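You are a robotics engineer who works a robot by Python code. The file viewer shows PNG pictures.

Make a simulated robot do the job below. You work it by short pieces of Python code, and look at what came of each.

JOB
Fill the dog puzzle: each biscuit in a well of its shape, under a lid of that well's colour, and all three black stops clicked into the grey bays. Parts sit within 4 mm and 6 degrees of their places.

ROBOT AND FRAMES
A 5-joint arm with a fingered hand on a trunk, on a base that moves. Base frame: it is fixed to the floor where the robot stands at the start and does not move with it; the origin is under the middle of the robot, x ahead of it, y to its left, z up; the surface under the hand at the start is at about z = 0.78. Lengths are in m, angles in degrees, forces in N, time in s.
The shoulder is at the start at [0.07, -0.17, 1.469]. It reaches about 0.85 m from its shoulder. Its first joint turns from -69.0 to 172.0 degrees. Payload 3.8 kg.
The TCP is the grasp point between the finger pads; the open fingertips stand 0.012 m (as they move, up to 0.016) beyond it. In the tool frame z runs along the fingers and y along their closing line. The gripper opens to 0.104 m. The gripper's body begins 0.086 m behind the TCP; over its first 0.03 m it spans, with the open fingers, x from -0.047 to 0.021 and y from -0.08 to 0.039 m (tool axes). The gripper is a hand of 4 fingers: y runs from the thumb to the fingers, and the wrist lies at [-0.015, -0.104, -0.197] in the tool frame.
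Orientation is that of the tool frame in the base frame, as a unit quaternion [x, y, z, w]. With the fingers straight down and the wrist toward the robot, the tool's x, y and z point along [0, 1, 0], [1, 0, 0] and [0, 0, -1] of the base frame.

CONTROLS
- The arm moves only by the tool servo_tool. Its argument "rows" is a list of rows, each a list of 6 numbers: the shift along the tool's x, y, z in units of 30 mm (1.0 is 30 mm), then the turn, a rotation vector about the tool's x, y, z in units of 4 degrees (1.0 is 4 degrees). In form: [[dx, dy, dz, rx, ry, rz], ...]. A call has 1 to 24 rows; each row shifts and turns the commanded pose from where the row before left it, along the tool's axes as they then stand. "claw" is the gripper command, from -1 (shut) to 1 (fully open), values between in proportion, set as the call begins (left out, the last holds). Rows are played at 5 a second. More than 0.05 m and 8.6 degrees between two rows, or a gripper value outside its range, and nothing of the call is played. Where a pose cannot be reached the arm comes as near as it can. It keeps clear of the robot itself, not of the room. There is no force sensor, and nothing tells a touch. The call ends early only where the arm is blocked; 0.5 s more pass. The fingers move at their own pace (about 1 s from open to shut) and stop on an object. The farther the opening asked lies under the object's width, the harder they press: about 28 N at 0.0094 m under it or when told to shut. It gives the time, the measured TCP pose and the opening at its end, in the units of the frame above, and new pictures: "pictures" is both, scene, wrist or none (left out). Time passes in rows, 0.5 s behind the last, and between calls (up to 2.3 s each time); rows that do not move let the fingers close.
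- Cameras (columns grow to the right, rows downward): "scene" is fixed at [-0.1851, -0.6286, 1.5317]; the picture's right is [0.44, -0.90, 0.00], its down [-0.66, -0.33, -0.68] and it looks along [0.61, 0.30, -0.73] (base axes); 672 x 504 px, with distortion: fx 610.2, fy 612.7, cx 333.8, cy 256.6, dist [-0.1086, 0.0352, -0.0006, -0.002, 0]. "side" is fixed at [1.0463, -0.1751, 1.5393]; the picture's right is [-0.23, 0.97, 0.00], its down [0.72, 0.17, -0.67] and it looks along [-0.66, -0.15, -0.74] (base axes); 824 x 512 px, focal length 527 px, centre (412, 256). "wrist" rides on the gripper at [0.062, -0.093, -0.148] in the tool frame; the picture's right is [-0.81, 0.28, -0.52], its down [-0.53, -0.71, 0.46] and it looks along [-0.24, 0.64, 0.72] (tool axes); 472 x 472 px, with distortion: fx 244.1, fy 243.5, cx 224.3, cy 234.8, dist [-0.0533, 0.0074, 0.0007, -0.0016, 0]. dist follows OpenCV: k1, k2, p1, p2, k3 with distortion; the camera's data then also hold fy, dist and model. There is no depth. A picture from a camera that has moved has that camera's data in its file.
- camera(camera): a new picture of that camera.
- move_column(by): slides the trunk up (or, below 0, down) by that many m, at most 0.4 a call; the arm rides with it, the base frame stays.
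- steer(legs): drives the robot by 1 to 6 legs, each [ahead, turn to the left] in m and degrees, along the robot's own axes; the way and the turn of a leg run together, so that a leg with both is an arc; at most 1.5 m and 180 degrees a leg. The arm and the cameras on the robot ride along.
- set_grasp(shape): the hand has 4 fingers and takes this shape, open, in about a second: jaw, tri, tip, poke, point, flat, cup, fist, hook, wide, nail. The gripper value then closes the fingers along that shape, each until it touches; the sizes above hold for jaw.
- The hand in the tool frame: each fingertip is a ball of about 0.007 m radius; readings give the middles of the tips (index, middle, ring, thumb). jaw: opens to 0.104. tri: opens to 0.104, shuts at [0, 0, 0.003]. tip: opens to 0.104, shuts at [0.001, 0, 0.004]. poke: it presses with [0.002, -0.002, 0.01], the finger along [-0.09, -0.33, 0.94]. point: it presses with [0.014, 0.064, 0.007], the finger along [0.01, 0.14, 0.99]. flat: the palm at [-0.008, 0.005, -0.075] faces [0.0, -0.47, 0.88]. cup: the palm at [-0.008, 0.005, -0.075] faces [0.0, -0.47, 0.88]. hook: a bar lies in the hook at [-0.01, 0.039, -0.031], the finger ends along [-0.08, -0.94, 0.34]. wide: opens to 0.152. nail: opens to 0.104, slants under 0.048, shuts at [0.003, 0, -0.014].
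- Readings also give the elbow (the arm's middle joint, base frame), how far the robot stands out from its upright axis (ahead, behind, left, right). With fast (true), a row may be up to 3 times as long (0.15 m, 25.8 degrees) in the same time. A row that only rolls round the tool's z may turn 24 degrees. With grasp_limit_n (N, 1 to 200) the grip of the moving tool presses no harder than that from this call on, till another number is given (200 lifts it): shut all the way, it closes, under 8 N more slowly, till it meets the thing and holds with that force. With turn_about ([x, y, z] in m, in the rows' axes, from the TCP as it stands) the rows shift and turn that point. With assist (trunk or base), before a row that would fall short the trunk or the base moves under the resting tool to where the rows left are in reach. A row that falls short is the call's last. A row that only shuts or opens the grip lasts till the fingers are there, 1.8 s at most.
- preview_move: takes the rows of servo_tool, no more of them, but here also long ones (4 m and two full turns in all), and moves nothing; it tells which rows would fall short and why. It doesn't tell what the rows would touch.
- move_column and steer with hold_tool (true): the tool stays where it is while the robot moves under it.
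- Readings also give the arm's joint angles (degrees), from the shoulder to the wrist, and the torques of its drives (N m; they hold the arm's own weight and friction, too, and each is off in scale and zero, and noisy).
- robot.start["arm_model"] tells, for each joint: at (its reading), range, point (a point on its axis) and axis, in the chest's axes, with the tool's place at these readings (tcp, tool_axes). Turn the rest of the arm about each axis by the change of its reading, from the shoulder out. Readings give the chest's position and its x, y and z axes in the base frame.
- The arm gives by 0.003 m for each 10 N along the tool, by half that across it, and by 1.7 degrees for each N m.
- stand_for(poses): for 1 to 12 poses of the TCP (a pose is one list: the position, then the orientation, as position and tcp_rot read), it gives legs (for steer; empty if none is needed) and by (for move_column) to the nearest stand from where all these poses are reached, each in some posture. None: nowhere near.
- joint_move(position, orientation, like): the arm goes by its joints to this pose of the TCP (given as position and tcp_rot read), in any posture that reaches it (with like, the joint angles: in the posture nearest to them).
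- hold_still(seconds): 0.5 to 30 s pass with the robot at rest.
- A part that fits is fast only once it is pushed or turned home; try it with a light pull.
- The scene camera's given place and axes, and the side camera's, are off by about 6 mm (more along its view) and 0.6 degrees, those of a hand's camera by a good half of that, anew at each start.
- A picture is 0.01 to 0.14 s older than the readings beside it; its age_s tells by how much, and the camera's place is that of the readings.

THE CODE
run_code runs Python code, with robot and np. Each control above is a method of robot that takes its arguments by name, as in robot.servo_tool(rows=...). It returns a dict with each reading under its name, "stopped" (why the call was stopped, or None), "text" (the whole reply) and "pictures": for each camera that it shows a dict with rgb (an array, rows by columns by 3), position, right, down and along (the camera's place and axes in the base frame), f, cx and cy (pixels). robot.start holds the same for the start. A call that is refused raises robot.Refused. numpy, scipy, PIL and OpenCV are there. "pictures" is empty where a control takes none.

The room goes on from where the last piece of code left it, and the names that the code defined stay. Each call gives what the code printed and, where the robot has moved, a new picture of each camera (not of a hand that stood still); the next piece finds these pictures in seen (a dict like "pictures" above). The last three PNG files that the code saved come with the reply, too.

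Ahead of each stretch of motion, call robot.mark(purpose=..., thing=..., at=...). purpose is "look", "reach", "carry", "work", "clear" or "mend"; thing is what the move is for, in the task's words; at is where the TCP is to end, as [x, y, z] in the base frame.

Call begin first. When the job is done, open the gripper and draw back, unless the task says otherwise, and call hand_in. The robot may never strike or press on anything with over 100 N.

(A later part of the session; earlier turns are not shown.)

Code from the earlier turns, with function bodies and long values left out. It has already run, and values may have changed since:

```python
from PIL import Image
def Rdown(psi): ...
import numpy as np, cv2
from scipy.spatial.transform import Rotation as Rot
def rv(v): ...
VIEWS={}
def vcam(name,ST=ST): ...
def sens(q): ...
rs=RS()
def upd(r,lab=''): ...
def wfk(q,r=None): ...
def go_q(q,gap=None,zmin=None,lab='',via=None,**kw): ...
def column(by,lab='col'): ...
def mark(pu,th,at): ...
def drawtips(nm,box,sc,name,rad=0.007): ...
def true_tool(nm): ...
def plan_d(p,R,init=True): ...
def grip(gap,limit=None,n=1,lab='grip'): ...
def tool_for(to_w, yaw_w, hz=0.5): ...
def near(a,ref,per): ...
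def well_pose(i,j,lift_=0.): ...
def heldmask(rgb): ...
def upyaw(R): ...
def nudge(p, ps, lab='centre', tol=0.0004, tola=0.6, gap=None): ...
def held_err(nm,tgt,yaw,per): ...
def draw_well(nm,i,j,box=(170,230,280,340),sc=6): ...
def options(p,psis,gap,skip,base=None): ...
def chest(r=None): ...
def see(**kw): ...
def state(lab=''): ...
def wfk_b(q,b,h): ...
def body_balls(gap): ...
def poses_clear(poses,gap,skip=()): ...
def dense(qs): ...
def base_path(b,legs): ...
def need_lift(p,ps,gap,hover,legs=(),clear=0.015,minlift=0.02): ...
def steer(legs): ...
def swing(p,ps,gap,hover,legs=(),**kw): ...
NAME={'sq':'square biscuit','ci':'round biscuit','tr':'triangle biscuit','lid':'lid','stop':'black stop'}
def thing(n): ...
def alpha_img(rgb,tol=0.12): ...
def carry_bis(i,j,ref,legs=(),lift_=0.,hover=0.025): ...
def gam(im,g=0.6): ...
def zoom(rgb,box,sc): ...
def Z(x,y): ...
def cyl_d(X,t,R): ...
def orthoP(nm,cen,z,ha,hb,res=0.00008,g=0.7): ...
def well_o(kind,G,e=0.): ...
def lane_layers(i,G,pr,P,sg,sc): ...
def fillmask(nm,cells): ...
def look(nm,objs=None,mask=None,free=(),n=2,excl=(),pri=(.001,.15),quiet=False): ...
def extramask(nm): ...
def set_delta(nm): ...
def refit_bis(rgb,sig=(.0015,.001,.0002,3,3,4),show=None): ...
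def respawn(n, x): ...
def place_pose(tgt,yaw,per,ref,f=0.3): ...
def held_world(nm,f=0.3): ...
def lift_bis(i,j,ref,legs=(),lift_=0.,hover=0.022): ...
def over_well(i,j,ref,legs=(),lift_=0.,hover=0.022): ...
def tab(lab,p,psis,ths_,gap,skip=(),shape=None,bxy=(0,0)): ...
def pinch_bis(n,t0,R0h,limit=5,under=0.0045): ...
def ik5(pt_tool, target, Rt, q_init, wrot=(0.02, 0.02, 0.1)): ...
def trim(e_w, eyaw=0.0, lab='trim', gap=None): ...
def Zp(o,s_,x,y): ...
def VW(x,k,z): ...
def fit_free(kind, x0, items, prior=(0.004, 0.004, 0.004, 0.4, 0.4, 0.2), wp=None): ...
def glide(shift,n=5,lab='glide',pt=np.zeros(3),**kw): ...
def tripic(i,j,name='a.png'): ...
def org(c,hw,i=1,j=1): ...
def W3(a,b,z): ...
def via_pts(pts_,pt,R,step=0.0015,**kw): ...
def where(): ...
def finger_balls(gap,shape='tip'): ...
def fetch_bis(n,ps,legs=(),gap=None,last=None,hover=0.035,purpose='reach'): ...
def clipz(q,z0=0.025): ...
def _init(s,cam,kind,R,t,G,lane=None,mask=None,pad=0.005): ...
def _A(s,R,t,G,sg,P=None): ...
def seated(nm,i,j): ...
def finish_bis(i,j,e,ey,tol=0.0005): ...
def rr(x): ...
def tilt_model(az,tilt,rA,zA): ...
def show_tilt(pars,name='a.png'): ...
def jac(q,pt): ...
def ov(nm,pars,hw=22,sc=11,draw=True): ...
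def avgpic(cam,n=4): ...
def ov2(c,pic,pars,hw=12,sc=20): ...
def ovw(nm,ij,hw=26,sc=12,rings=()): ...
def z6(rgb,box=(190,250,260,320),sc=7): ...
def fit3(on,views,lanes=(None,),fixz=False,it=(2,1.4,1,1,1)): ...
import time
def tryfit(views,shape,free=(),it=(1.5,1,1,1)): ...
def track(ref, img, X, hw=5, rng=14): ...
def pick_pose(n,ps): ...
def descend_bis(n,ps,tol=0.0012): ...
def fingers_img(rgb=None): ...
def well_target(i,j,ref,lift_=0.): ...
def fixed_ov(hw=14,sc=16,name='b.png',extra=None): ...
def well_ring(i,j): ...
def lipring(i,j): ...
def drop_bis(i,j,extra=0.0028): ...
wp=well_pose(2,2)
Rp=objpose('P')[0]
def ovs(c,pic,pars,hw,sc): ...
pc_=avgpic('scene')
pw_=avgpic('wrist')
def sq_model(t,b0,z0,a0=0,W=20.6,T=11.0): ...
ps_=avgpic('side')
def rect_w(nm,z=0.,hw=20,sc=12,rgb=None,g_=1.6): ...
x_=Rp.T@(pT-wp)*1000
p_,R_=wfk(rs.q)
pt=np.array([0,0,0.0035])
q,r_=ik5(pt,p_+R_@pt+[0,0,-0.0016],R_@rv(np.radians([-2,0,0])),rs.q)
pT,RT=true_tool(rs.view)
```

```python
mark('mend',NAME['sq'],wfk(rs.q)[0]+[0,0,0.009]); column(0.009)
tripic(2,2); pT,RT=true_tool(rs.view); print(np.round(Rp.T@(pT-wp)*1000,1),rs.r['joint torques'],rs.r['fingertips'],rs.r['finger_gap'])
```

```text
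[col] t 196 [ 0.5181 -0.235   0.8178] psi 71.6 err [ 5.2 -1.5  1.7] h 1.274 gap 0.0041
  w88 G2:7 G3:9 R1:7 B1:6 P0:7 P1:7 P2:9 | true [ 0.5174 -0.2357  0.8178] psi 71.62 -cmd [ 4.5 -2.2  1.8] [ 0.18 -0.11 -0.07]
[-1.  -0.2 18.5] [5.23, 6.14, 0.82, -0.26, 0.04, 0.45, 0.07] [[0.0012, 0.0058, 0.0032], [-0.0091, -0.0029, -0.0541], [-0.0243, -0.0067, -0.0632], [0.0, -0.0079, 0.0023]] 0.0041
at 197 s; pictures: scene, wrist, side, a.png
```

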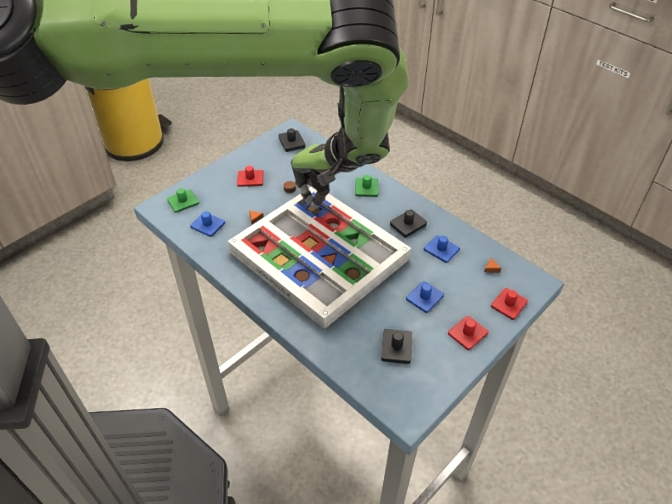

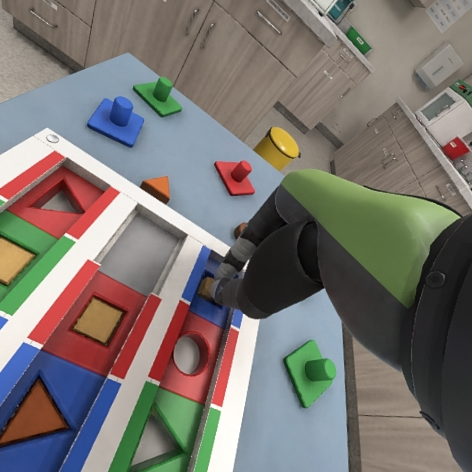

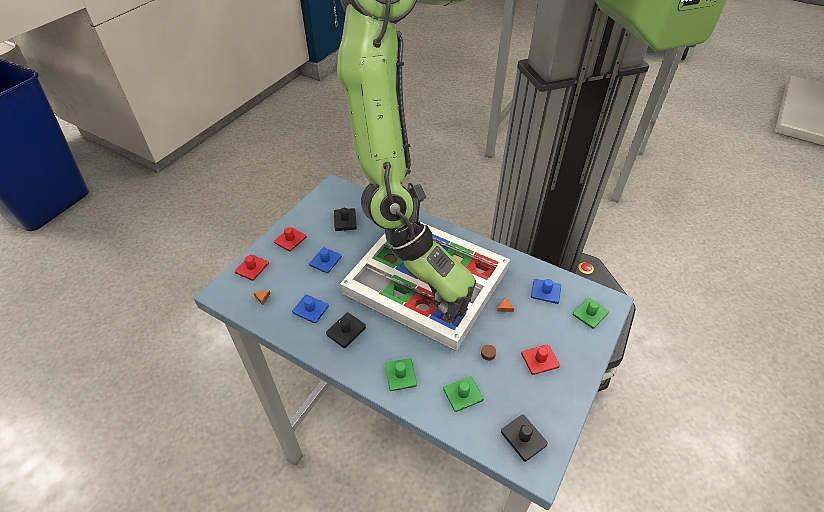

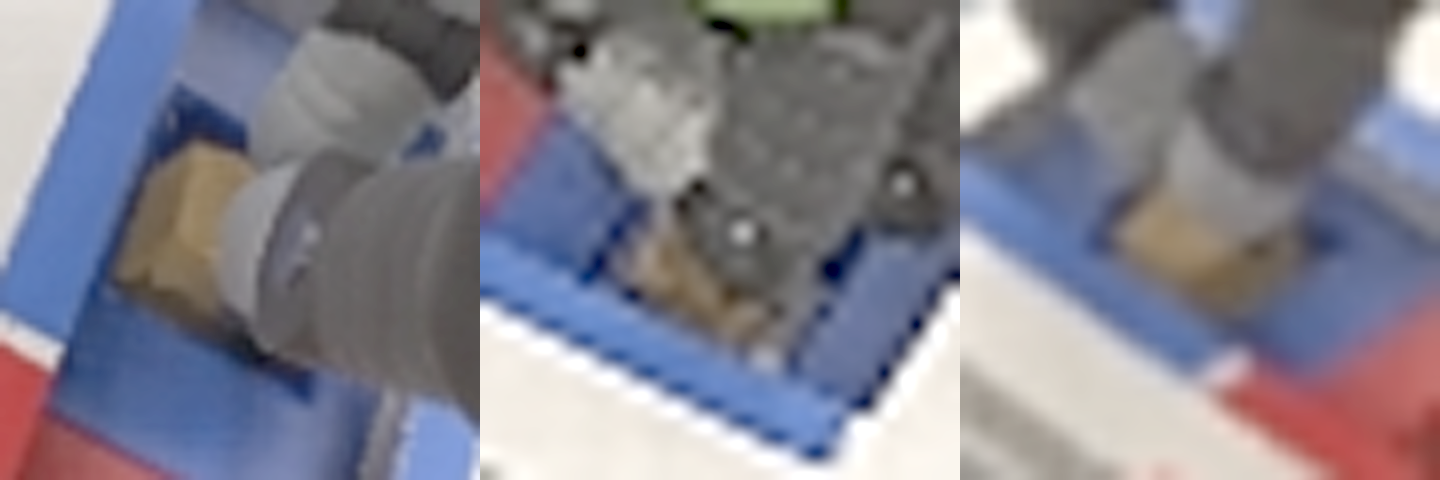

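```python
mark('mend',NAME['sq'],wfk(rs.q)[0]+[0,0,0.012]); column(0.012)
upd(robot.set_grasp(shape='nail')); print(rs.r['fingertips'],rs.r['finger_gap'])
grip(0.020,200)
rgb=see(); print(rs.r['fingertips'],rs.r['finger_gap']); pT,RT=true_tool(rs.view); print(np.round(Rp.T@(pT-wp)*1000,1))
drawtips(rs.view,(170,200,320,350),6,'a.png')
pc_,ps_=avgpic('scene'),avgpic('side')
def cropat(pic,c,X,hw,sc): u,v=np.round(c.proj(X)).astype(int); return gam(cv2.resize(pic[v-hw:v+hw,u-hw:u+hw],None,fx=sc,fy=sc,interpolation=cv2.INTER_CUBIC),0.7)
Image.fromarray(np.hstack([cropat(pc_,vcam('scene0'),pT+[0,0,.01],40,9),cropat(ps_,vcam('side0'),pT+[0,0,.01],40,9)])).save('b.png')
Image.fromarray(np.hstack([rect_w(rs.view,6,sc=16),rect_w('scene0',6,sc=16,rgb=pc_),rect_w('side0',6,sc=16,rgb=ps_)])).save('c.png')
```

```text
[col] t 197 [ 0.5185 -0.2351  0.8299] psi 71.6 err [ 5.8 -1.3  1.8] h 1.286 gap 0.0037
[[-0.0002, 0.0518, 0.0042], [-0.0093, -0.0038, -0.0468], [-0.0249, -0.0075, -0.0541], [-0.0006, -0.0562, 0.0032]] 0.0965
[grip] t 201 [ 0.5186 -0.2352  0.83  ] psi 71.6 err [ 5.8 -1.5  1.9] h 1.286 gap 0.02
[0.0031, 0.0173, -0.0139] [-0.009, -0.0027, -0.0471] [0.0034, -0.0176, -0.0159]
  w89 G2:7 G3:9 R1:7 B1:6 P0:7 P1:7 P2:10 | true [ 0.518  -0.2361  0.8299] psi 71.64 -cmd [ 5.2 -2.4  1.8] [ 0.24 -0.08 -0.03]
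[[0.0031, 0.0173, -0.0139], [-0.009, -0.0027, -0.0471], [-0.0252, -0.0076, -0.0559], [0.0034, -0.0176, -0.0159]] 0.02
[-0.4 -0.4 30.6]
at 201 s; pictures: scene, wrist, side, a.png, b.png, c.png
```

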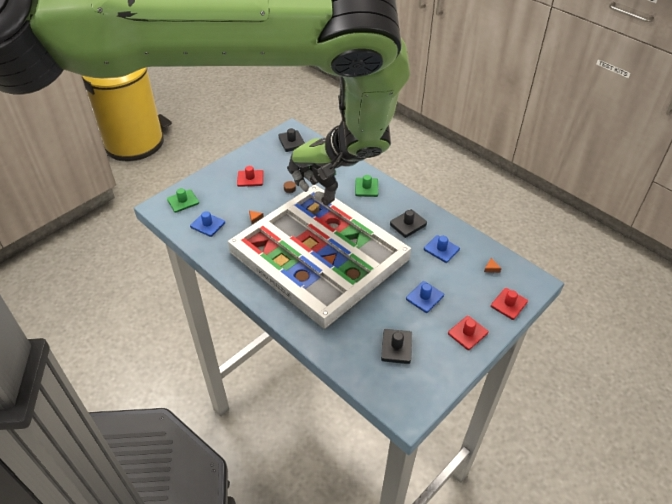

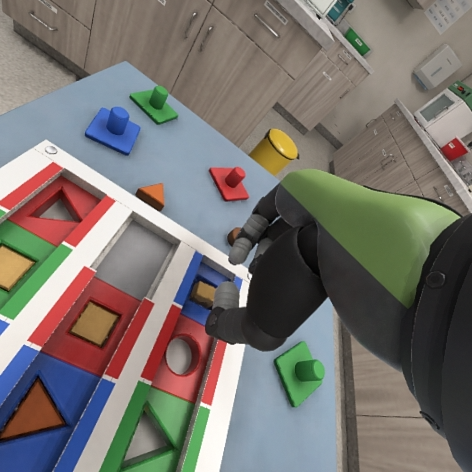

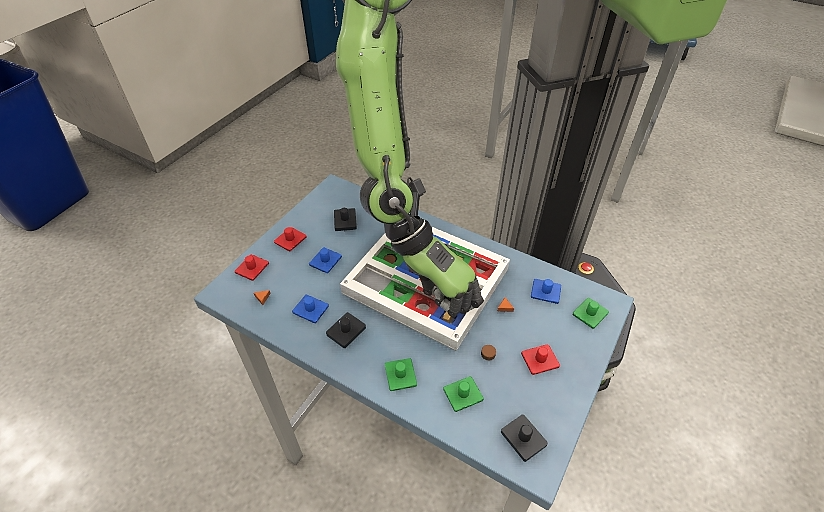

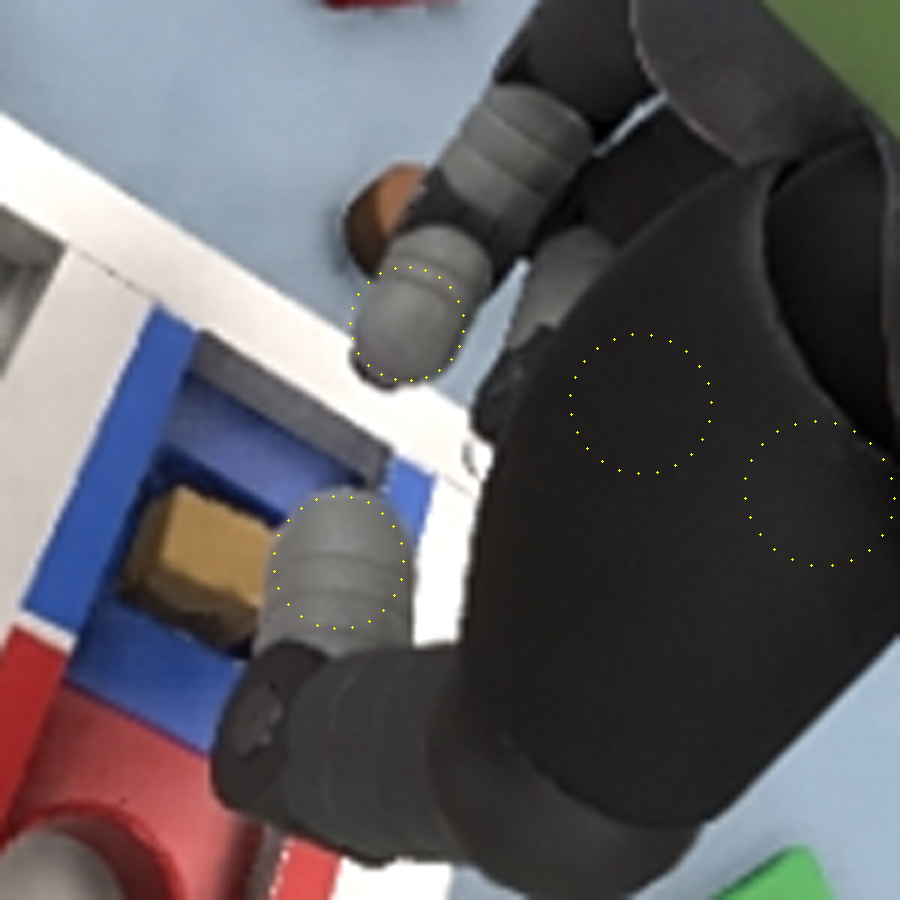

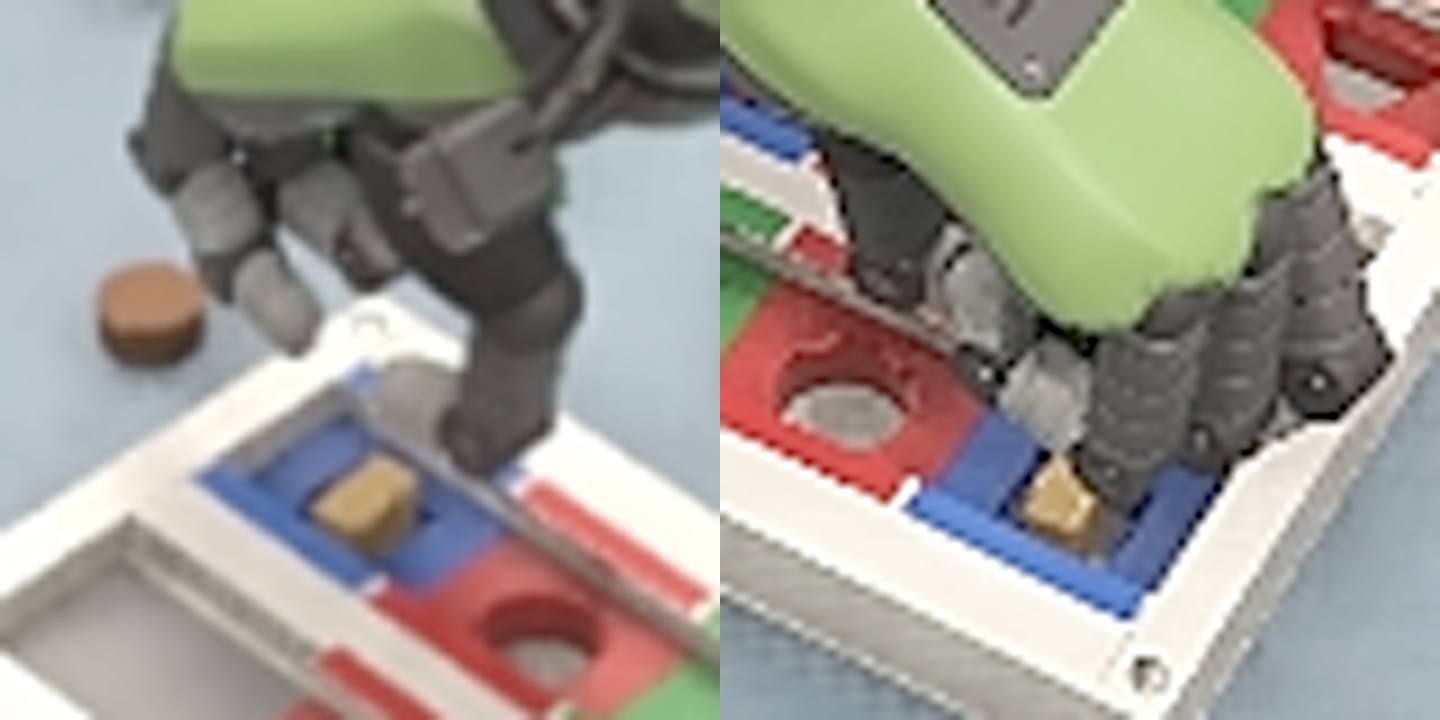

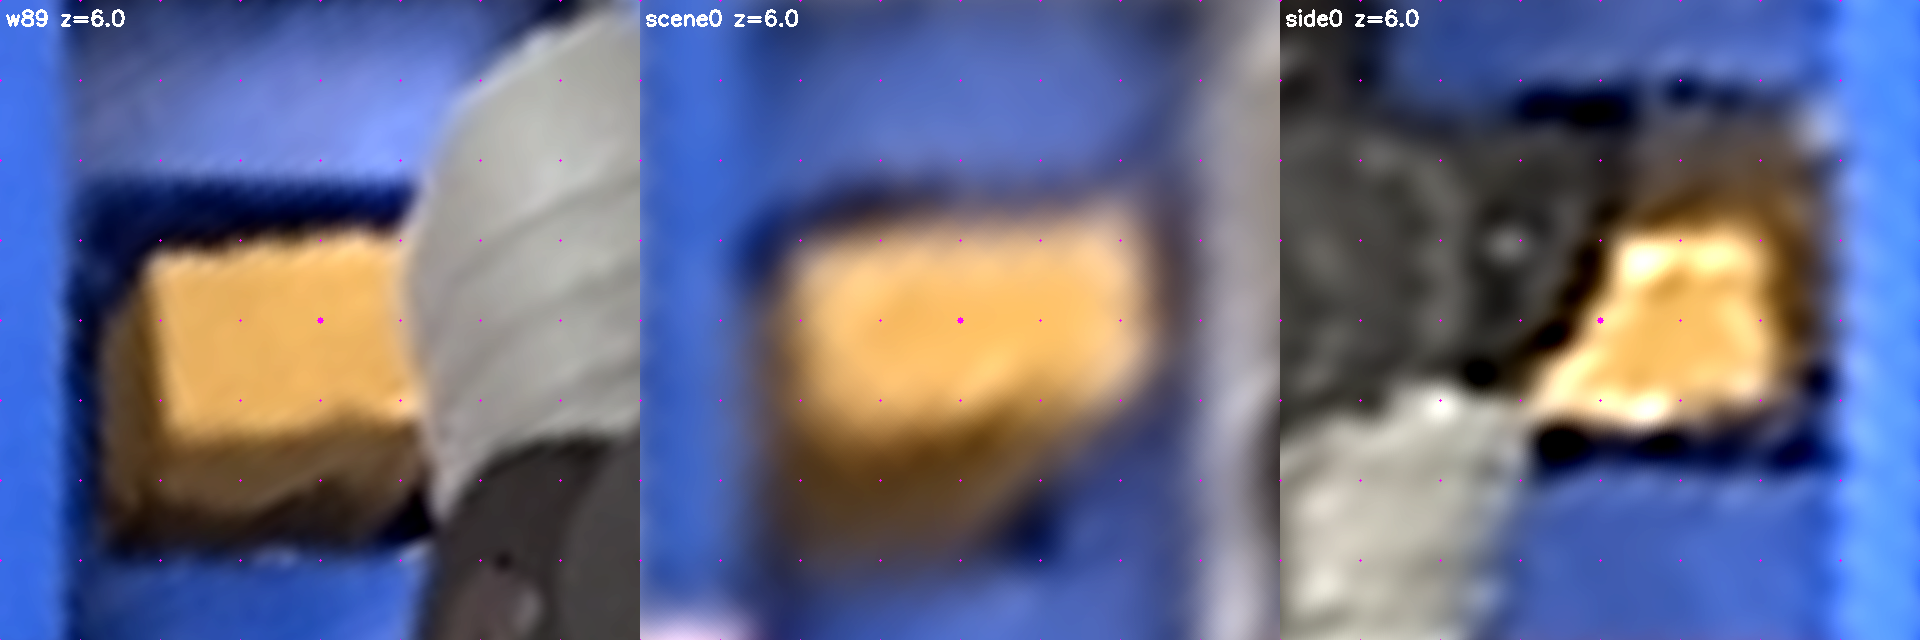

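```python
Rt_=Rdown(75)@rv(np.radians([2,0,0])); pt_=W3(0.1,-0.4,12.5); mark('mend',NAME['sq'],pt_)
upd(robot.set_grasp(shape='tip'))
q,h=plan_d(pt_,Rt_); go_q(q,gap=0.0148,lab='align')
print(rs.r['finger_gap'],h-chest()[0][2])
see(); pT,RT=true_tool(rs.view); print(np.round(Rp.T@(pT-wp)*1000,1),np.round(np.degrees(Rot.from_matrix(Rt_.T@RT).as_rotvec()),2),rs.r['fingertips'])
```

```text
[align] t 203 [ 0.5189 -0.2352  0.8316] psi 75.4 err [ 5.7 -1.3  0.8] h 1.286 gap 0.0455
0.0455 -0.0208030134575774
  w90 G2:7 G3:8 R1:6 B1:6 T1:12 P0:7 P1:7 P2:9 | true [ 0.5185 -0.2365  0.8326] psi 75.25 -cmd [ 5.3 -2.6  1.7] [ 0.36 -0.36  0.23]
[ 0.2 -0.6 33.2] [-0.19 -0.25 -0.25] [[-0.0003, 0.0281, 0.0048], [-0.0093, -0.004, -0.0469], [-0.0251, -0.007, -0.0546], [0.0, -0.0288, 0.0034]]
at 203 s; pictures: scene, wrist, side
```

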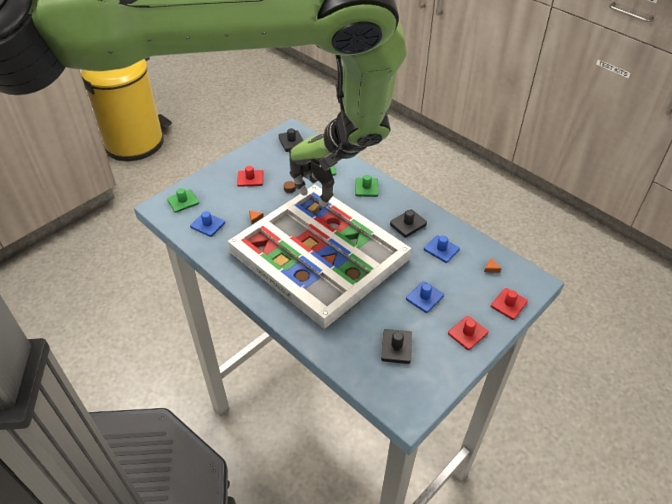

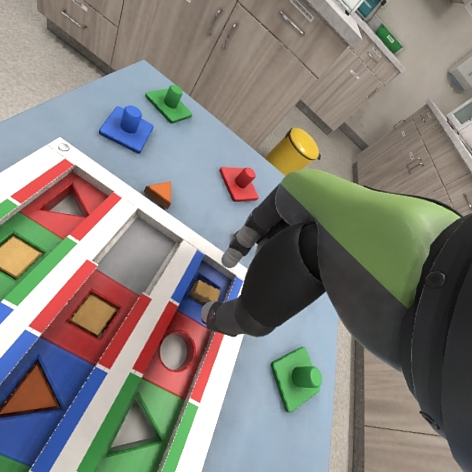

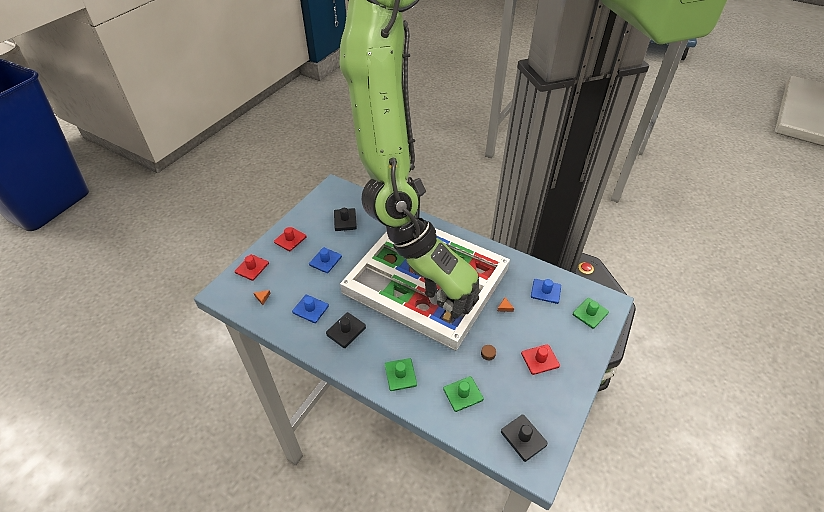

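```python
g_=fingers_img()
if g_>17.5: grip(0.0148); fingers_img()
see(); pT,RT=true_tool(rs.view); x_=Rp.T@(pT-wp)*1000; column((12.3-x_[2])/1000)
tripic(2,2); pT,RT=true_tool(rs.view); print(np.round(Rp.T@(pT-wp)*1000,1),rs.r['joint torques'],rs.r['fingertips'],rs.r['finger_gap'])
```

```text
fingers by picture: gap 26.9 mid -2.05 0.58 0.93
[grip] t 204 [ 0.5188 -0.2351  0.8315] psi 75.4 err [ 5.5 -1.2  0.7] h 1.286 gap 0.0142
[0.002, 0.0076, 0.0015] [-0.0094, -0.004, -0.0473] [0.0005, -0.0114, 0.0012]
fingers by picture: gap 2.5 mid 0.22 0.51 0.94
  w91 G2:7 G3:8 R1:6 B1:6 T1:12 P0:7 P1:7 P2:9 | true [ 0.5185 -0.2363  0.8325] psi 75.23 -cmd [ 5.2 -2.4  1.7] [ 0.35 -0.31  0.21]
[col] t 205 [ 0.5196 -0.2351  0.8099] psi 75.4 err [ 6.4 -1.2  0.1] h 1.265 gap 0.0143
  w92 G2:7 G3:8 R1:6 B1:6 P0:7 P1:6 P2:9 | true [ 0.5188 -0.2354  0.8116] psi 75.25 -cmd [ 5.7 -1.5  1.7] [ 0.33 -0.39  0.23]
[ 0.2  0.5 12.2] [5.17, 5.14, 0.74, -0.63, 0.06, 0.45, -0.04] [[0.0004, 0.014, 0.0045], [-0.0092, -0.0037, -0.0469], [-0.0249, -0.0069, -0.0549], [-0.0005, -0.0154, 0.0024]] 0.0143
at 205 s; pictures: scene, wrist, side, a.png
```

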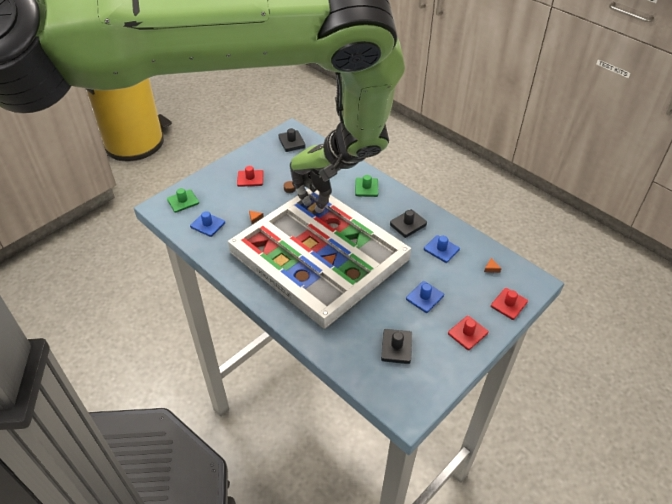

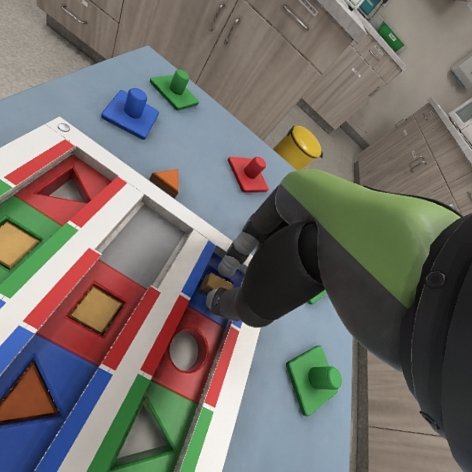

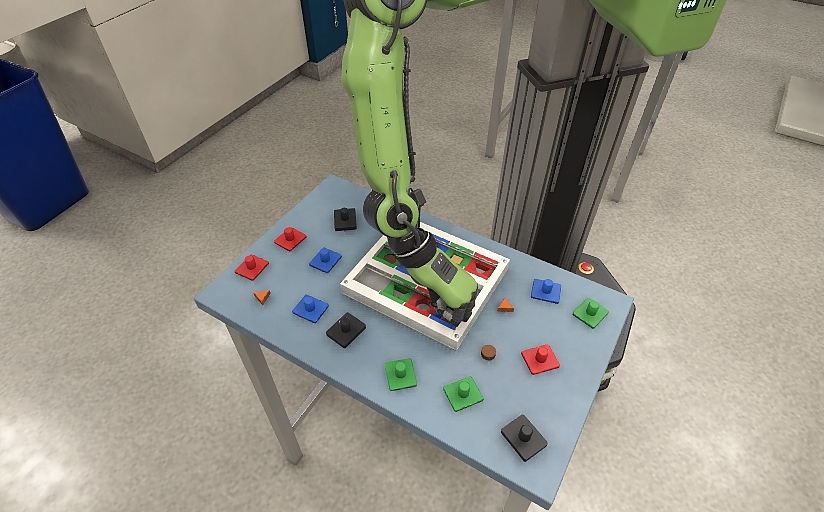

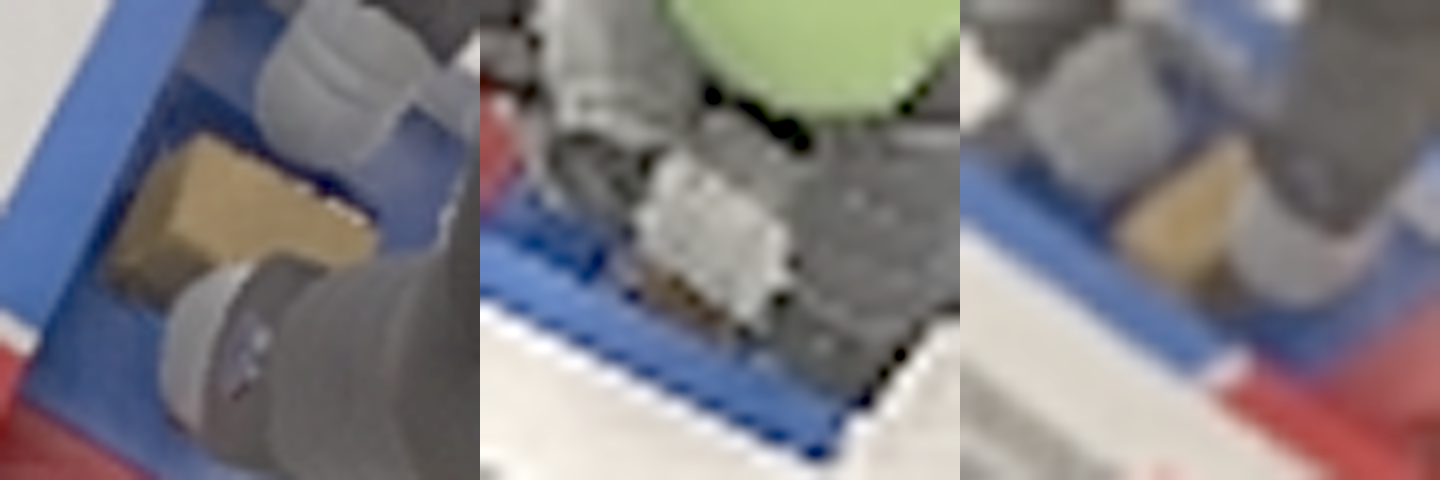

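```python
grip(0.0055,2.0,n=2); fingers_img(); tripic(2,2,'b.png')
mark('mend',NAME['sq'],wfk(rs.q)[0]+[0,0,0.008]); column(0.008)
tripic(2,2); pT,RT=true_tool(rs.view); print(np.round(Rp.T@(pT-wp)*1000,1),rs.r['fingertips'],rs.r['finger_gap'])
```

```text
[grip] t 206 [ 0.5194 -0.2352  0.8097] psi 75.4 err [ 6.1 -1.3 -0.1] h 1.265 gap 0.0091
[0.0017, 0.0099, 0.0042] [-0.0091, -0.0029, -0.0506] [-0.0002, -0.0121, 0.0028]
fingers by picture: gap 7.4 mid -0.38 0.76 0.91
  w93 G2:7 G3:8 R1:6 B1:6 P0:7 P1:7 P2:9 | true [ 0.5189 -0.2362  0.8116] psi 75.25 -cmd [ 5.6 -2.3  1.8] [ 0.37 -0.36  0.23]
[col] t 207 [ 0.5186 -0.2354  0.8192] psi 75.3 err [ 5.4 -1.5  1.4] h 1.273 gap 0.0071
  w94 G2:7 G3:9 R1:7 B1:6 P0:7 P1:7 P2:9 | true [ 0.518  -0.2361  0.8197] psi 75.21 -cmd [ 4.8 -2.2  1.9] [ 0.31 -0.37  0.19]
[-0.4 -0.4 20.4] [[0.0013, 0.0089, 0.0033], [-0.0089, -0.0043, -0.0483], [-0.025, -0.0075, -0.0572], [-0.0001, -0.0105, 0.003]] 0.0071
at 207 s; pictures: scene, wrist, side, b.png, a.png
```

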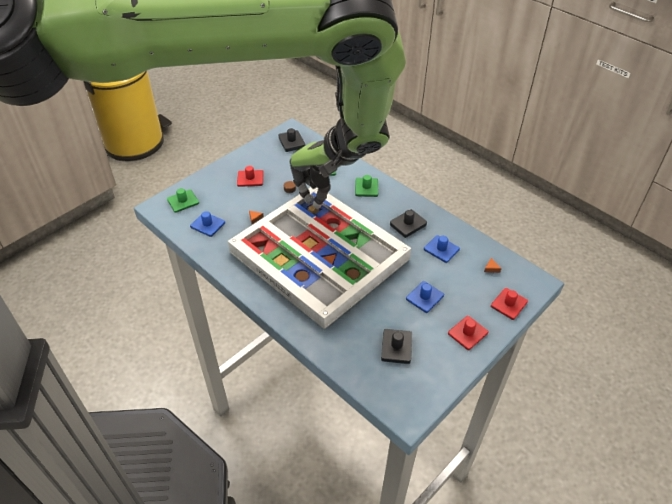

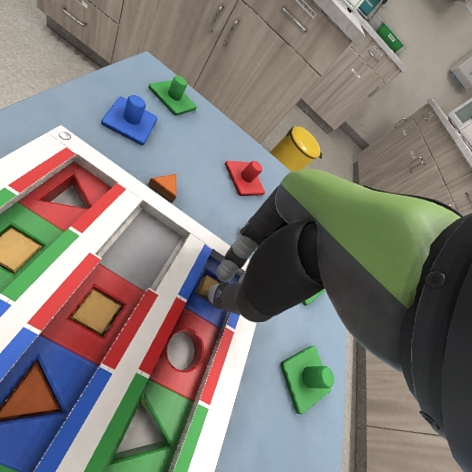

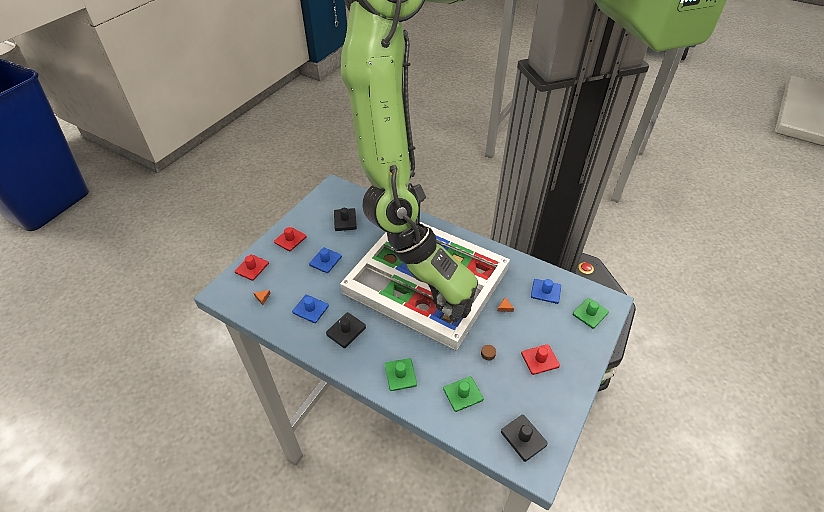

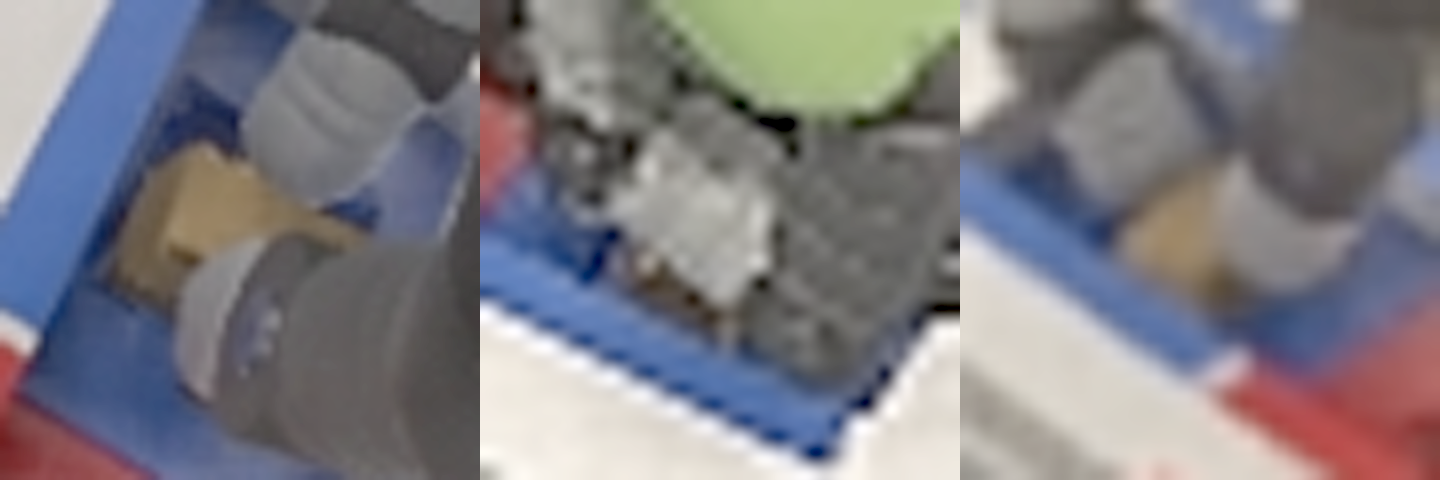

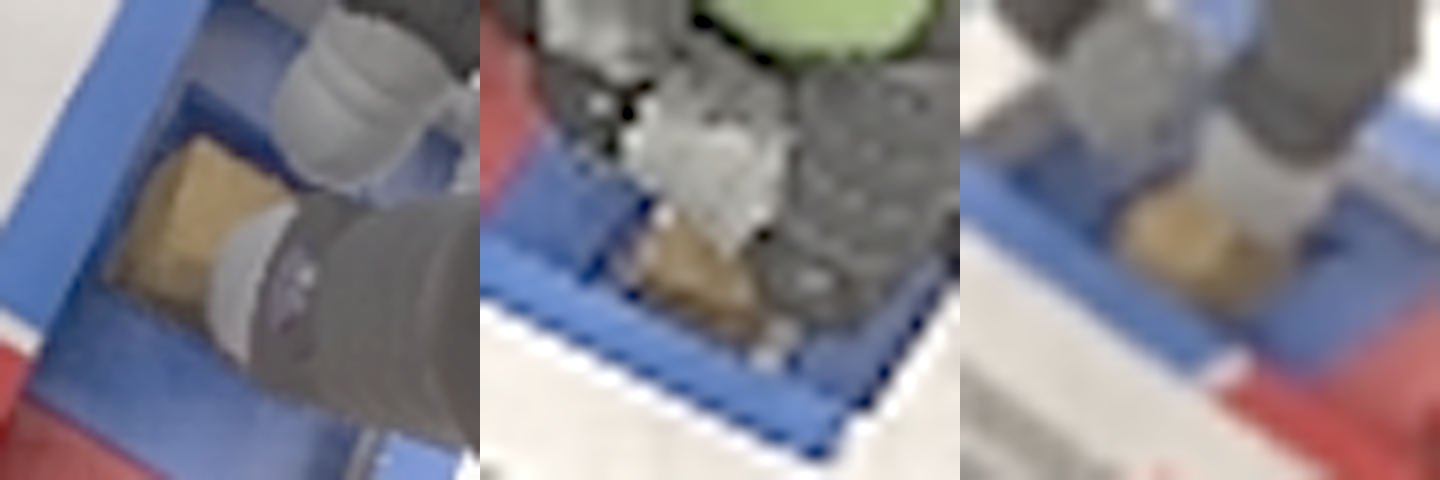

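```python
import os; print(os.cpu_count())
def sim2d(x0,path,times,muw,mup,Wd=20.5,T=11.,wh=11.5,ch=1.2,dep=14.5,rb=7.,kx=0.5,kz=2.5,v0=None,dt=1.25e-4,rec=0,kc=8.):
    # x0 (N,3): centre x,z and angle; path (N,K,2): commanded ball centre at the times. mm, N, s
    N=len(x0); f4=np.float32; B=lambda a:np.broadcast_to(np.asarray(a,f4).reshape(-1,1),(N,1)); muw,mup,Wd,T,wh,ch,dep,rb,kx,kz=map(B,(muw,mup,Wd,T,wh,ch,dep,rb,kx,kz))
    m=f4(5e-6); I=m*(Wd**2+T**2)/12; X,Z,A=[x0[:,[k]].astype(f4) for k in range(3)]; VX,VZ,W=[(np.zeros((N,1),f4) if v0 is None else v0[:,[k]].astype(f4)) for k in range(3)]
    cu=np.array([[1,1,-1,-1]],f4)*Wd/2; cv=np.array([[1,-1,-1,1]],f4)*T/2; ex=np.hstack([wh,wh+ch,-wh,-wh-ch]); ez=np.hstack([-ch,0*ch,-ch,0*ch])
    path=path.astype(f4); bx,bz=path[:,0,[0]].copy(),path[:,0,[1]].copy(); bvx=np.zeros((N,1),f4); bvz=bvx.copy(); mf=f4(2e-5); S=np.zeros((N,13),f4); mu=np.hstack([np.repeat(muw,12,1),mup]); K=np.array([[kc]*12+[2.5]],f4); C=(1.0*np.sqrt(K*m/2)).astype(f4)
    cx_,cz_=2*np.sqrt(kx*mf),2*np.sqrt(kz*mf); out=[]; fmax=np.zeros((N,1),f4); q=f4(0.70711); dt=f4(dt); creep=np.array([[0]*12+[0.0]],f4)
    for it in range(int(times[-1]/dt)):
        t=it*float(dt); k=min(np.searchsorted(times,t,'right')-1,len(times)-2); u=f4((t-times[k])/(times[k+1]-times[k])); cm=path[:,k]*(1-u)+path[:,k+1]*u
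        c,s=np.cos(A),np.sin(A); rx=c*cu-s*cv; rz=s*cu+c*cv; px,pz=X+rx,Z+rz; sg=np.sign(px); ax=px*sg
        d1=ax-wh; d2=-pz; d3=(d1-pz-ch)*q; dw=np.minimum(np.minimum(d1,d2),d3); i1=dw==d1; i2=dw==d2
        nxw=np.where(i1,-sg,np.where(i2,f4(0),-sg*q)); nzw=np.where(i1,f4(0),np.where(i2,f4(1),q))
        qx,qz=np.hstack([ex,bx])-X,np.hstack([ez,bz])-Z; lu=c*qx+s*qz; lv=c*qz-s*qx; du=Wd/2-abs(lu[:,:4]); dv=T/2-abs(lv[:,:4]); iu=du<dv
        nu=np.where(iu,-np.sign(lu[:,:4]),f4(0)); nv=np.where(iu,f4(0),-np.sign(lv[:,:4]))
        ku=np.clip(lu[:,4:],-Wd/2,Wd/2); kv=np.clip(lv[:,4:],-T/2,T/2); eu,ev=ku-lu[:,4:],kv-lv[:,4:]; L=np.sqrt(eu*eu+ev*ev)+f4(1e-6); nu=np.hstack([nu,eu/L]); nv=np.hstack([nv,ev/L])
        D=np.hstack([-dep-pz,dw,np.minimum(du,dv),rb-L]); NX=np.hstack([0*px,nxw,c*nu-s*nv]); NZ=np.hstack([0*px+1,nzw,s*nu+c*nv])
        RX=np.hstack([rx,rx,qx[:,:4],c*ku-s*kv]); RZ=np.hstack([rz,rz,qz[:,:4],s*ku+c*kv])
        ux=VX-W*RZ; uz=VZ+W*RX; ux[:,12:]-=bvx; uz[:,12:]-=bvz; vn=ux*NX+uz*NZ; vt=uz*NX-ux*NZ
        Fn=np.where(D>0,np.maximum(K*D-C*vn,0),f4(0)); lim=mu*Fn; S=np.clip(S-K*vt*dt,-lim,lim); Ft=np.clip(S-f4(0.5)*C*vt,-lim,lim)
        FX=Fn*NX-Ft*NZ; FZ=Fn*NZ+Ft*NX
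        VX=VX+dt*FX.sum(1,keepdims=True)/m; VZ=VZ+dt*(FZ.sum(1,keepdims=True)/m-f4(9810)); W=W+dt*(RX*FZ-RZ*FX).sum(1,keepdims=True)/I
        bvx=bvx+dt*(kx*(cm[:,[0]]-bx)-cx_*bvx-FX[:,12:])/mf; bvz=bvz+dt*(kz*(cm[:,[1]]-bz)-cz_*bvz-FZ[:,12:])/mf
        X=X+dt*VX; Z=Z+dt*VZ; A=A+dt*W; bx=bx+dt*bvx; bz=bz+dt*bvz; fmax=np.maximum(fmax,Fn[:,12:])
        if rec and it%rec==0: out.append(np.hstack([X,Z,np.degrees(A),bx,bz,Fn[:,12:]]))
    return np.hstack([X,Z,np.degrees(A),fmax]),np.array(out)
# what a plain drop does, by sideways offset and friction
t0_=time.time(); offs=np.array([0,1,1.3,1.5,1.8,2.2,2.6,3,4]); mus=np.array([.3,.45,.6,.8,1.]); O,M=[a.ravel() for a in np.meshgrid(offs,mus)]
for hgt in (5.4,1.0):
    R_,_=sim2d(np.c_[O,O*0+5.5+hgt,O*0],np.tile([[0,60.],[0,60.]],(len(O),1,1)),[0,0.35],M,0.6); print('drop',hgt); print(np.round(R_[:,2]).reshape(len(mus),-1)); print(np.round(R_[:,0],1).reshape(len(mus),-1))
print(time.time()-t0_)
```

```text
2
drop 5.4
[[ 0.  0.  0.  0. -0.  0. 37. 37. 44.]
 [ 0.  0.  0. -0. -0. -0. 45. 47. 90.]
 [ 0.  0. -0.  0.  0.  0. 48. 49. 90.]
 [ 0.  0. -0. -0. -0.  0. 49. 50. 89.]
 [ 0.  0. -0. -0. -0.  0. 49. 51. 88.]]
[[ 0.   1.   0.1  0.4  0.  -0.5  0.   0.   1.4]
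 [ 0.   1.   1.2  0.9  0.4 -0.4  1.5  2.  -4.9]
 [ 0.   1.  -0.2 -0.3 -0.4 -0.5  2.3  2.5 -4.2]
 [ 0.   1.  -1.2 -1.1 -0.4 -0.8  2.5  2.8 -3.7]
 [ 0.   1.  -1.  -1.2 -1.2 -1.1  2.6  2.9 -3.6]]
drop 1.0
[[ 0.  0. -0.  0. -0. -0. 37. 37. 44.]
 [ 0.  0. -0.  0. -0. 40. 45. 46. 48.]
 [ 0.  0.  0. -0.  0. 27. 45. 47. 50.]
 [ 0.  0.  0. -0.  0.  0. 46. 47. 50.]
 [ 0.  0. -0.  0.  0. -0. 47. 47. 50.]]
[[ 0.   1.   0.5  1.   0.7  0.6  0.   0.   1.4]
 [ 0.   1.   0.5  0.6 -0.2  0.1  1.4  1.8  2.3]
 [ 0.   1.   0.4  0.4  0.2 -0.1  1.7  2.   2.6]
 [ 0.   1.  -0.4 -0.4  0.1  0.2  1.8  2.1  2.7]
 [ 0.   1.  -0.4  0.1 -0.5 -0.4  2.   2.1  2.7]]
2.2855279445648193
at 207 s; pictures: none, as the robot has not moved
```

```python
nob=lambda n: np.tile([[0,60.],[0,60.]],(n,1,1))
offs=np.array([1.2,1.4,1.6,1.9,2.2,2.6,3,4]); O,M=[a.ravel() for a in np.meshgrid(offs,mus)]
for ch in (0.05,0.6):
  for hgt in (5.4,1.0):
    R_,_=sim2d(np.c_[O,O*0+5.5+hgt,O*0],nob(len(O)),[0,0.35],M,0.6,ch=ch,kc=20,dt=7e-5); print('ch',ch,'drop',hgt); print(np.hstack([np.round(R_[:,2]).reshape(len(mus),-1),np.round(R_[:,0],1).reshape(len(mus),-1)]))
ws=np.array([2,4,6,8,10,14,18,24]); Wv,M=[a.ravel() for a in np.meshgrid(ws,mus)]
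for hgt in (5.4,1.0,-1.2):
    R_,_=sim2d(np.c_[O*0-0.4,O*0+5.5+hgt,O*0],nob(len(O)),[0,0.35],M,0.6,v0=np.c_[-4.5*Wv,0*Wv,Wv]); print('spin, drop',hgt); print(np.hstack([np.round(R_[:,2]).reshape(len(mus),-1),np.round(R_[:,0],1).reshape(len(mus),-1)]))
```

```text
ch 0.05 drop 5.4
[[ 0.  37.  37.  37.  37.  42.  46.  90.   1.2  0.   0.   0.   0.   0.2  0.6 -5.7]
 [ 0.  44.  43.  47.  48.  50.  90.  90.   1.2  0.3  0.3  1.   1.3  1.7 -5.5 -4.2]
 [ 0.  48.  48.  49.  50.  90.  90.  90.   1.2  1.2  1.4  1.6  1.8 -5.3 -5.  -4. ]
 [ 0.  49.  50.  50.  51.  90.  90.  90.   1.2  1.5  1.7  1.7  1.9 -5.  -4.7 -4.2]
 [ 0.  47.  47.  51.  51.  52.  90.  90.   1.2  1.   1.1  1.9  2.   2.1 -4.7 -4.1]]
ch 0.05 drop 1.0
[[ 0.  37.  37.  37.  39.  41.  46.  90.   1.2  0.   0.   0.   0.1  0.2  0.6 -5.7]
 [ 0.  43.  44.  45.  46.  48.  49.  90.   1.2  0.2  0.3  0.4  0.8  1.2  1.5 -5.4]
 [ 0.  45.  45.  46.  48.  49.  50.  90.   1.2  0.5  0.5  0.7  1.2  1.5  1.8 -4.7]
 [ 0.  45.  46.  48.  49.  50.  51.  90.   1.2  0.4  0.8  1.3  1.4  1.7  2.  -4.4]
 [ 0.  46.  47.  48.  50.  50.  51.  90.   1.2  0.6  0.9  1.3  1.6  1.8  2.  -4.3]]
ch 0.6 drop 5.4
[[ 0.  -0.  -0.  37.  37.  39.  37.  90.   1.2  0.5  0.3  0.   0.   0.1  0.  -5.9]
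 [ 0.  -0.   0.  44.  46.  48.  50.  90.   1.2  0.9  0.3  0.8  1.3  1.7  2.1 -4.3]
 [ 0.  -0.   0.  48.  49.  50.  51.  90.   1.2 -0.1 -0.4  1.7  1.9  2.2  2.5 -4. ]
 [ 0.  -0.   0.  49.  50.  51.  52.  90.   1.2 -1.2 -1.2  2.   2.1  2.4  2.6 -3.8]
 [ 0.  -0.   0.  49.  50.  51.  52.  90.   1.2 -1.2 -1.2  2.   2.3  2.4  2.6 -4. ]]
ch 0.6 drop 1.0
[[ 0.   0.  -0.  39.  38.  42.  43.  48.   1.2  0.4  0.8  0.1  0.1  0.2  0.4  1.8]
 [ 0.  -0.  -0.  44.  45.  46.  47.  51.   1.2  0.5  0.3  0.7  0.8  1.2  1.5  2.4]
 [ 0.   0.   0.  45.  46.  47.  49.  52.   1.2  0.3  0.2  1.   1.2  1.6  1.9  2.6]
 [ 0.   0.   0.  46.  47.  49.  50.  53.   1.2 -0.5 -0.1  1.3  1.4  1.9  2.1  2.7]
 [ 0.  -0.  -0.  47.  47.  49.  50.  53.   1.2 -0.2 -0.7  1.4  1.5  2.   2.3  2.8]]
spin, drop 5.4
[[-0.   0.  -0.  -0.  -0.  37.  42.  -0.   0.7  1.   1.1  0.   0.3  0.   0.6 -0.8]
 [-0.   0.  -0.  -0.  -0.   0.   0.   0.   0.4 -0.4  1.1  0.9 -0.2  0.1 -0.2  1.1]
 [ 0.   0.  -0.  -0.   0.   0.  -0.  -0.   0.2  0.3  0.5  0.7  0.2  0.2  0.4  1. ]
 [ 0.   0.  -0.   0.  -0.  -0.  -0.  -0.   0.6 -0.2 -0.6  0.5 -0.4  0.6 -0.3  1. ]
 [-0.   0.  -0.  -0.   0.   0.   0.  10.   0.6 -0.8 -1.2  0.2  0.2  0.1 -0.2  0.4]]
spin, drop 1.0
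[[-0.   0.  -0.  -0.   0.  -0.  37.  43.   0.   1.2  1.1  0.6  0.1  1.   0.   1. ]
 [ 0.  -0.  -0.  -0.   0.  -0.   0.   0.  -0.2 -1.  -0.4  0.8  0.9  0.4  0.7  0.3]
 [ 0.  -0.  -0.  -0.  -0.  -0.   0.   0.  -0.3 -0.3  0.5  0.8  0.9  0.8  0.8  1. ]
 [-0.   0.  -0.   0.   0.  -0.   0.   0.  -0.3 -0.3 -0.2 -0.5  0.3  0.7  0.1  0.9]
 [-0.   0.  -0.   0.  -0.  -0.  -0.   0.  -0.3 -0.7 -1.  -1.2  0.5 -0.4 -1.2 -0.3]]
spin, drop -1.2
[[-0.   0.  -0.   0.   0.  -0.  -0.  42.  -0.5  0.7  1.2  0.9  0.5  0.6 -0.3  0.8]
 [-0.   0.  -0.  -0.   0.  -0.   0.  -0.  -0.5  0.9 -0.5  1.1  1.1  0.5  1.2  0.5]
 [-0.  -0.  -0.   0.  -0.  -0.  -0.  -0.  -0.7 -1.2  0.3  0.5  0.7  0.9  1.   1. ]
 [ 0.  -0.  -0.  -0.  -0.   0.   0.   0.  -0.6 -0.5 -0.3 -0.2 -0.5  0.4  0.7  1.2]
 [ 0.   0.   0.  -0.   0.  -0.   0.  -0.  -0.7 -0.6 -0.8 -1.  -1.1  0.3  0.5  0.5]]
at 207 s; pictures: none, as the robot has not moved
```

```python
rng=np.random.default_rng(0)
def variants(n):
    return dict(muw=rng.uniform(0.25,0.7,n),mup=rng.uniform(0.55,1.0,n),ch=np.where(rng.random(n)<0.7,1.2,0.05),Wd=rng.uniform(20.2,20.8,n),dep=rng.uniform(14.0,15.2,n),rb=rng.uniform(6.6,7.2,n)),rng.normal(0,0.7,n),rng.normal(0,0.45,n)
def outcome(R_):
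    a=(R_[:,2]+90)%180-90; return np.where((abs(a)<5)&(R_[:,1]<-7),'flat',np.where((abs(a)<5)&(R_[:,1]>3),'out',np.where(abs(a)>80,'stand',np.where(a>0,'wedge','wedge-'))))
def trial(paths,times,n=24,x0=None,**kw):
    V,ex,ez=variants(n); P=np.array(paths,float); m=len(P); PP=np.repeat(P,n,0)+np.tile(np.c_[ex,ez],(m,1))[:,None,:]; V={k:np.tile(v,m) for k,v in V.items()}; V.update(kw)
    X0=np.c_[np.full(m*n,0.5),V['Wd']/2-V['dep'],np.full(m*n,np.pi/2)] if x0 is None else x0(V)
    R_,rec=sim2d(X0,PP,times,**V); return R_.reshape(m,n,4),outcome(R_).reshape(m,n),V,rec
# stage 1 only: push at a constant height
t0_=time.time(); zs=[9,10,11,11.7,12.4,13]; paths=[[(-14,min(z,10)),(-6,z),(4,z),(4,z)] for z in zs]
R_,oc,V,_=trial(paths,[0,0.25,0.6,0.75]); o_=np.argsort(V['muw'][:24]); print(np.round(V['muw'][:24][o_],2)); print(V['ch'][:24][o_])
for z,r in zip(zs,R_): print(z,np.round(r[o_,2]).astype(int))
print(time.time()-t0_)
```

```text
[0.25 0.26 0.26 0.27 0.27 0.31 0.33 0.37 0.38 0.44 0.49 0.49 0.52 0.54 0.54 0.55 0.58 0.58 0.62 0.62 0.64 0.64 0.66 0.67]
[1.2  1.2  1.2  1.2  0.05 1.2  1.2  0.05 1.2  0.05 1.2  1.2  1.2  1.2  0.05 1.2  1.2  1.2  0.05 1.2  1.2  1.2  1.2  0.05]
9 [70 54 74 69 70 70 68 72 75 57 55 53 55 54 55 54 55 56 57 54 54 55 56 57]
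10 [69 77 79 63 71 65 62 77 78 70 54 51 52 51 52 50 57 52 54 52 51 53 54 55]
11 [77 83 90 53 55 53 52 73 77 54 51 48 49 50 50 53 68 62 69 51 51 51 48 69]
11.7 [80 90 90 47 53 48 47 73 78 50 49 45 61 48 49 67 90 67 69 48 47 55 67 69]
12.4 [90 90 90 44 52 43 40 90 90 50 47 43 67 53 47 90 90 68 90 66 66 67 68 90]
13 [90 90 90 43 55 42 39 90 90 62 67 63 90 63 50 90 90 90 90 67 90 90 90 90]
3.6001148223876953
at 207 s; pictures: none, as the robot has not moved
```

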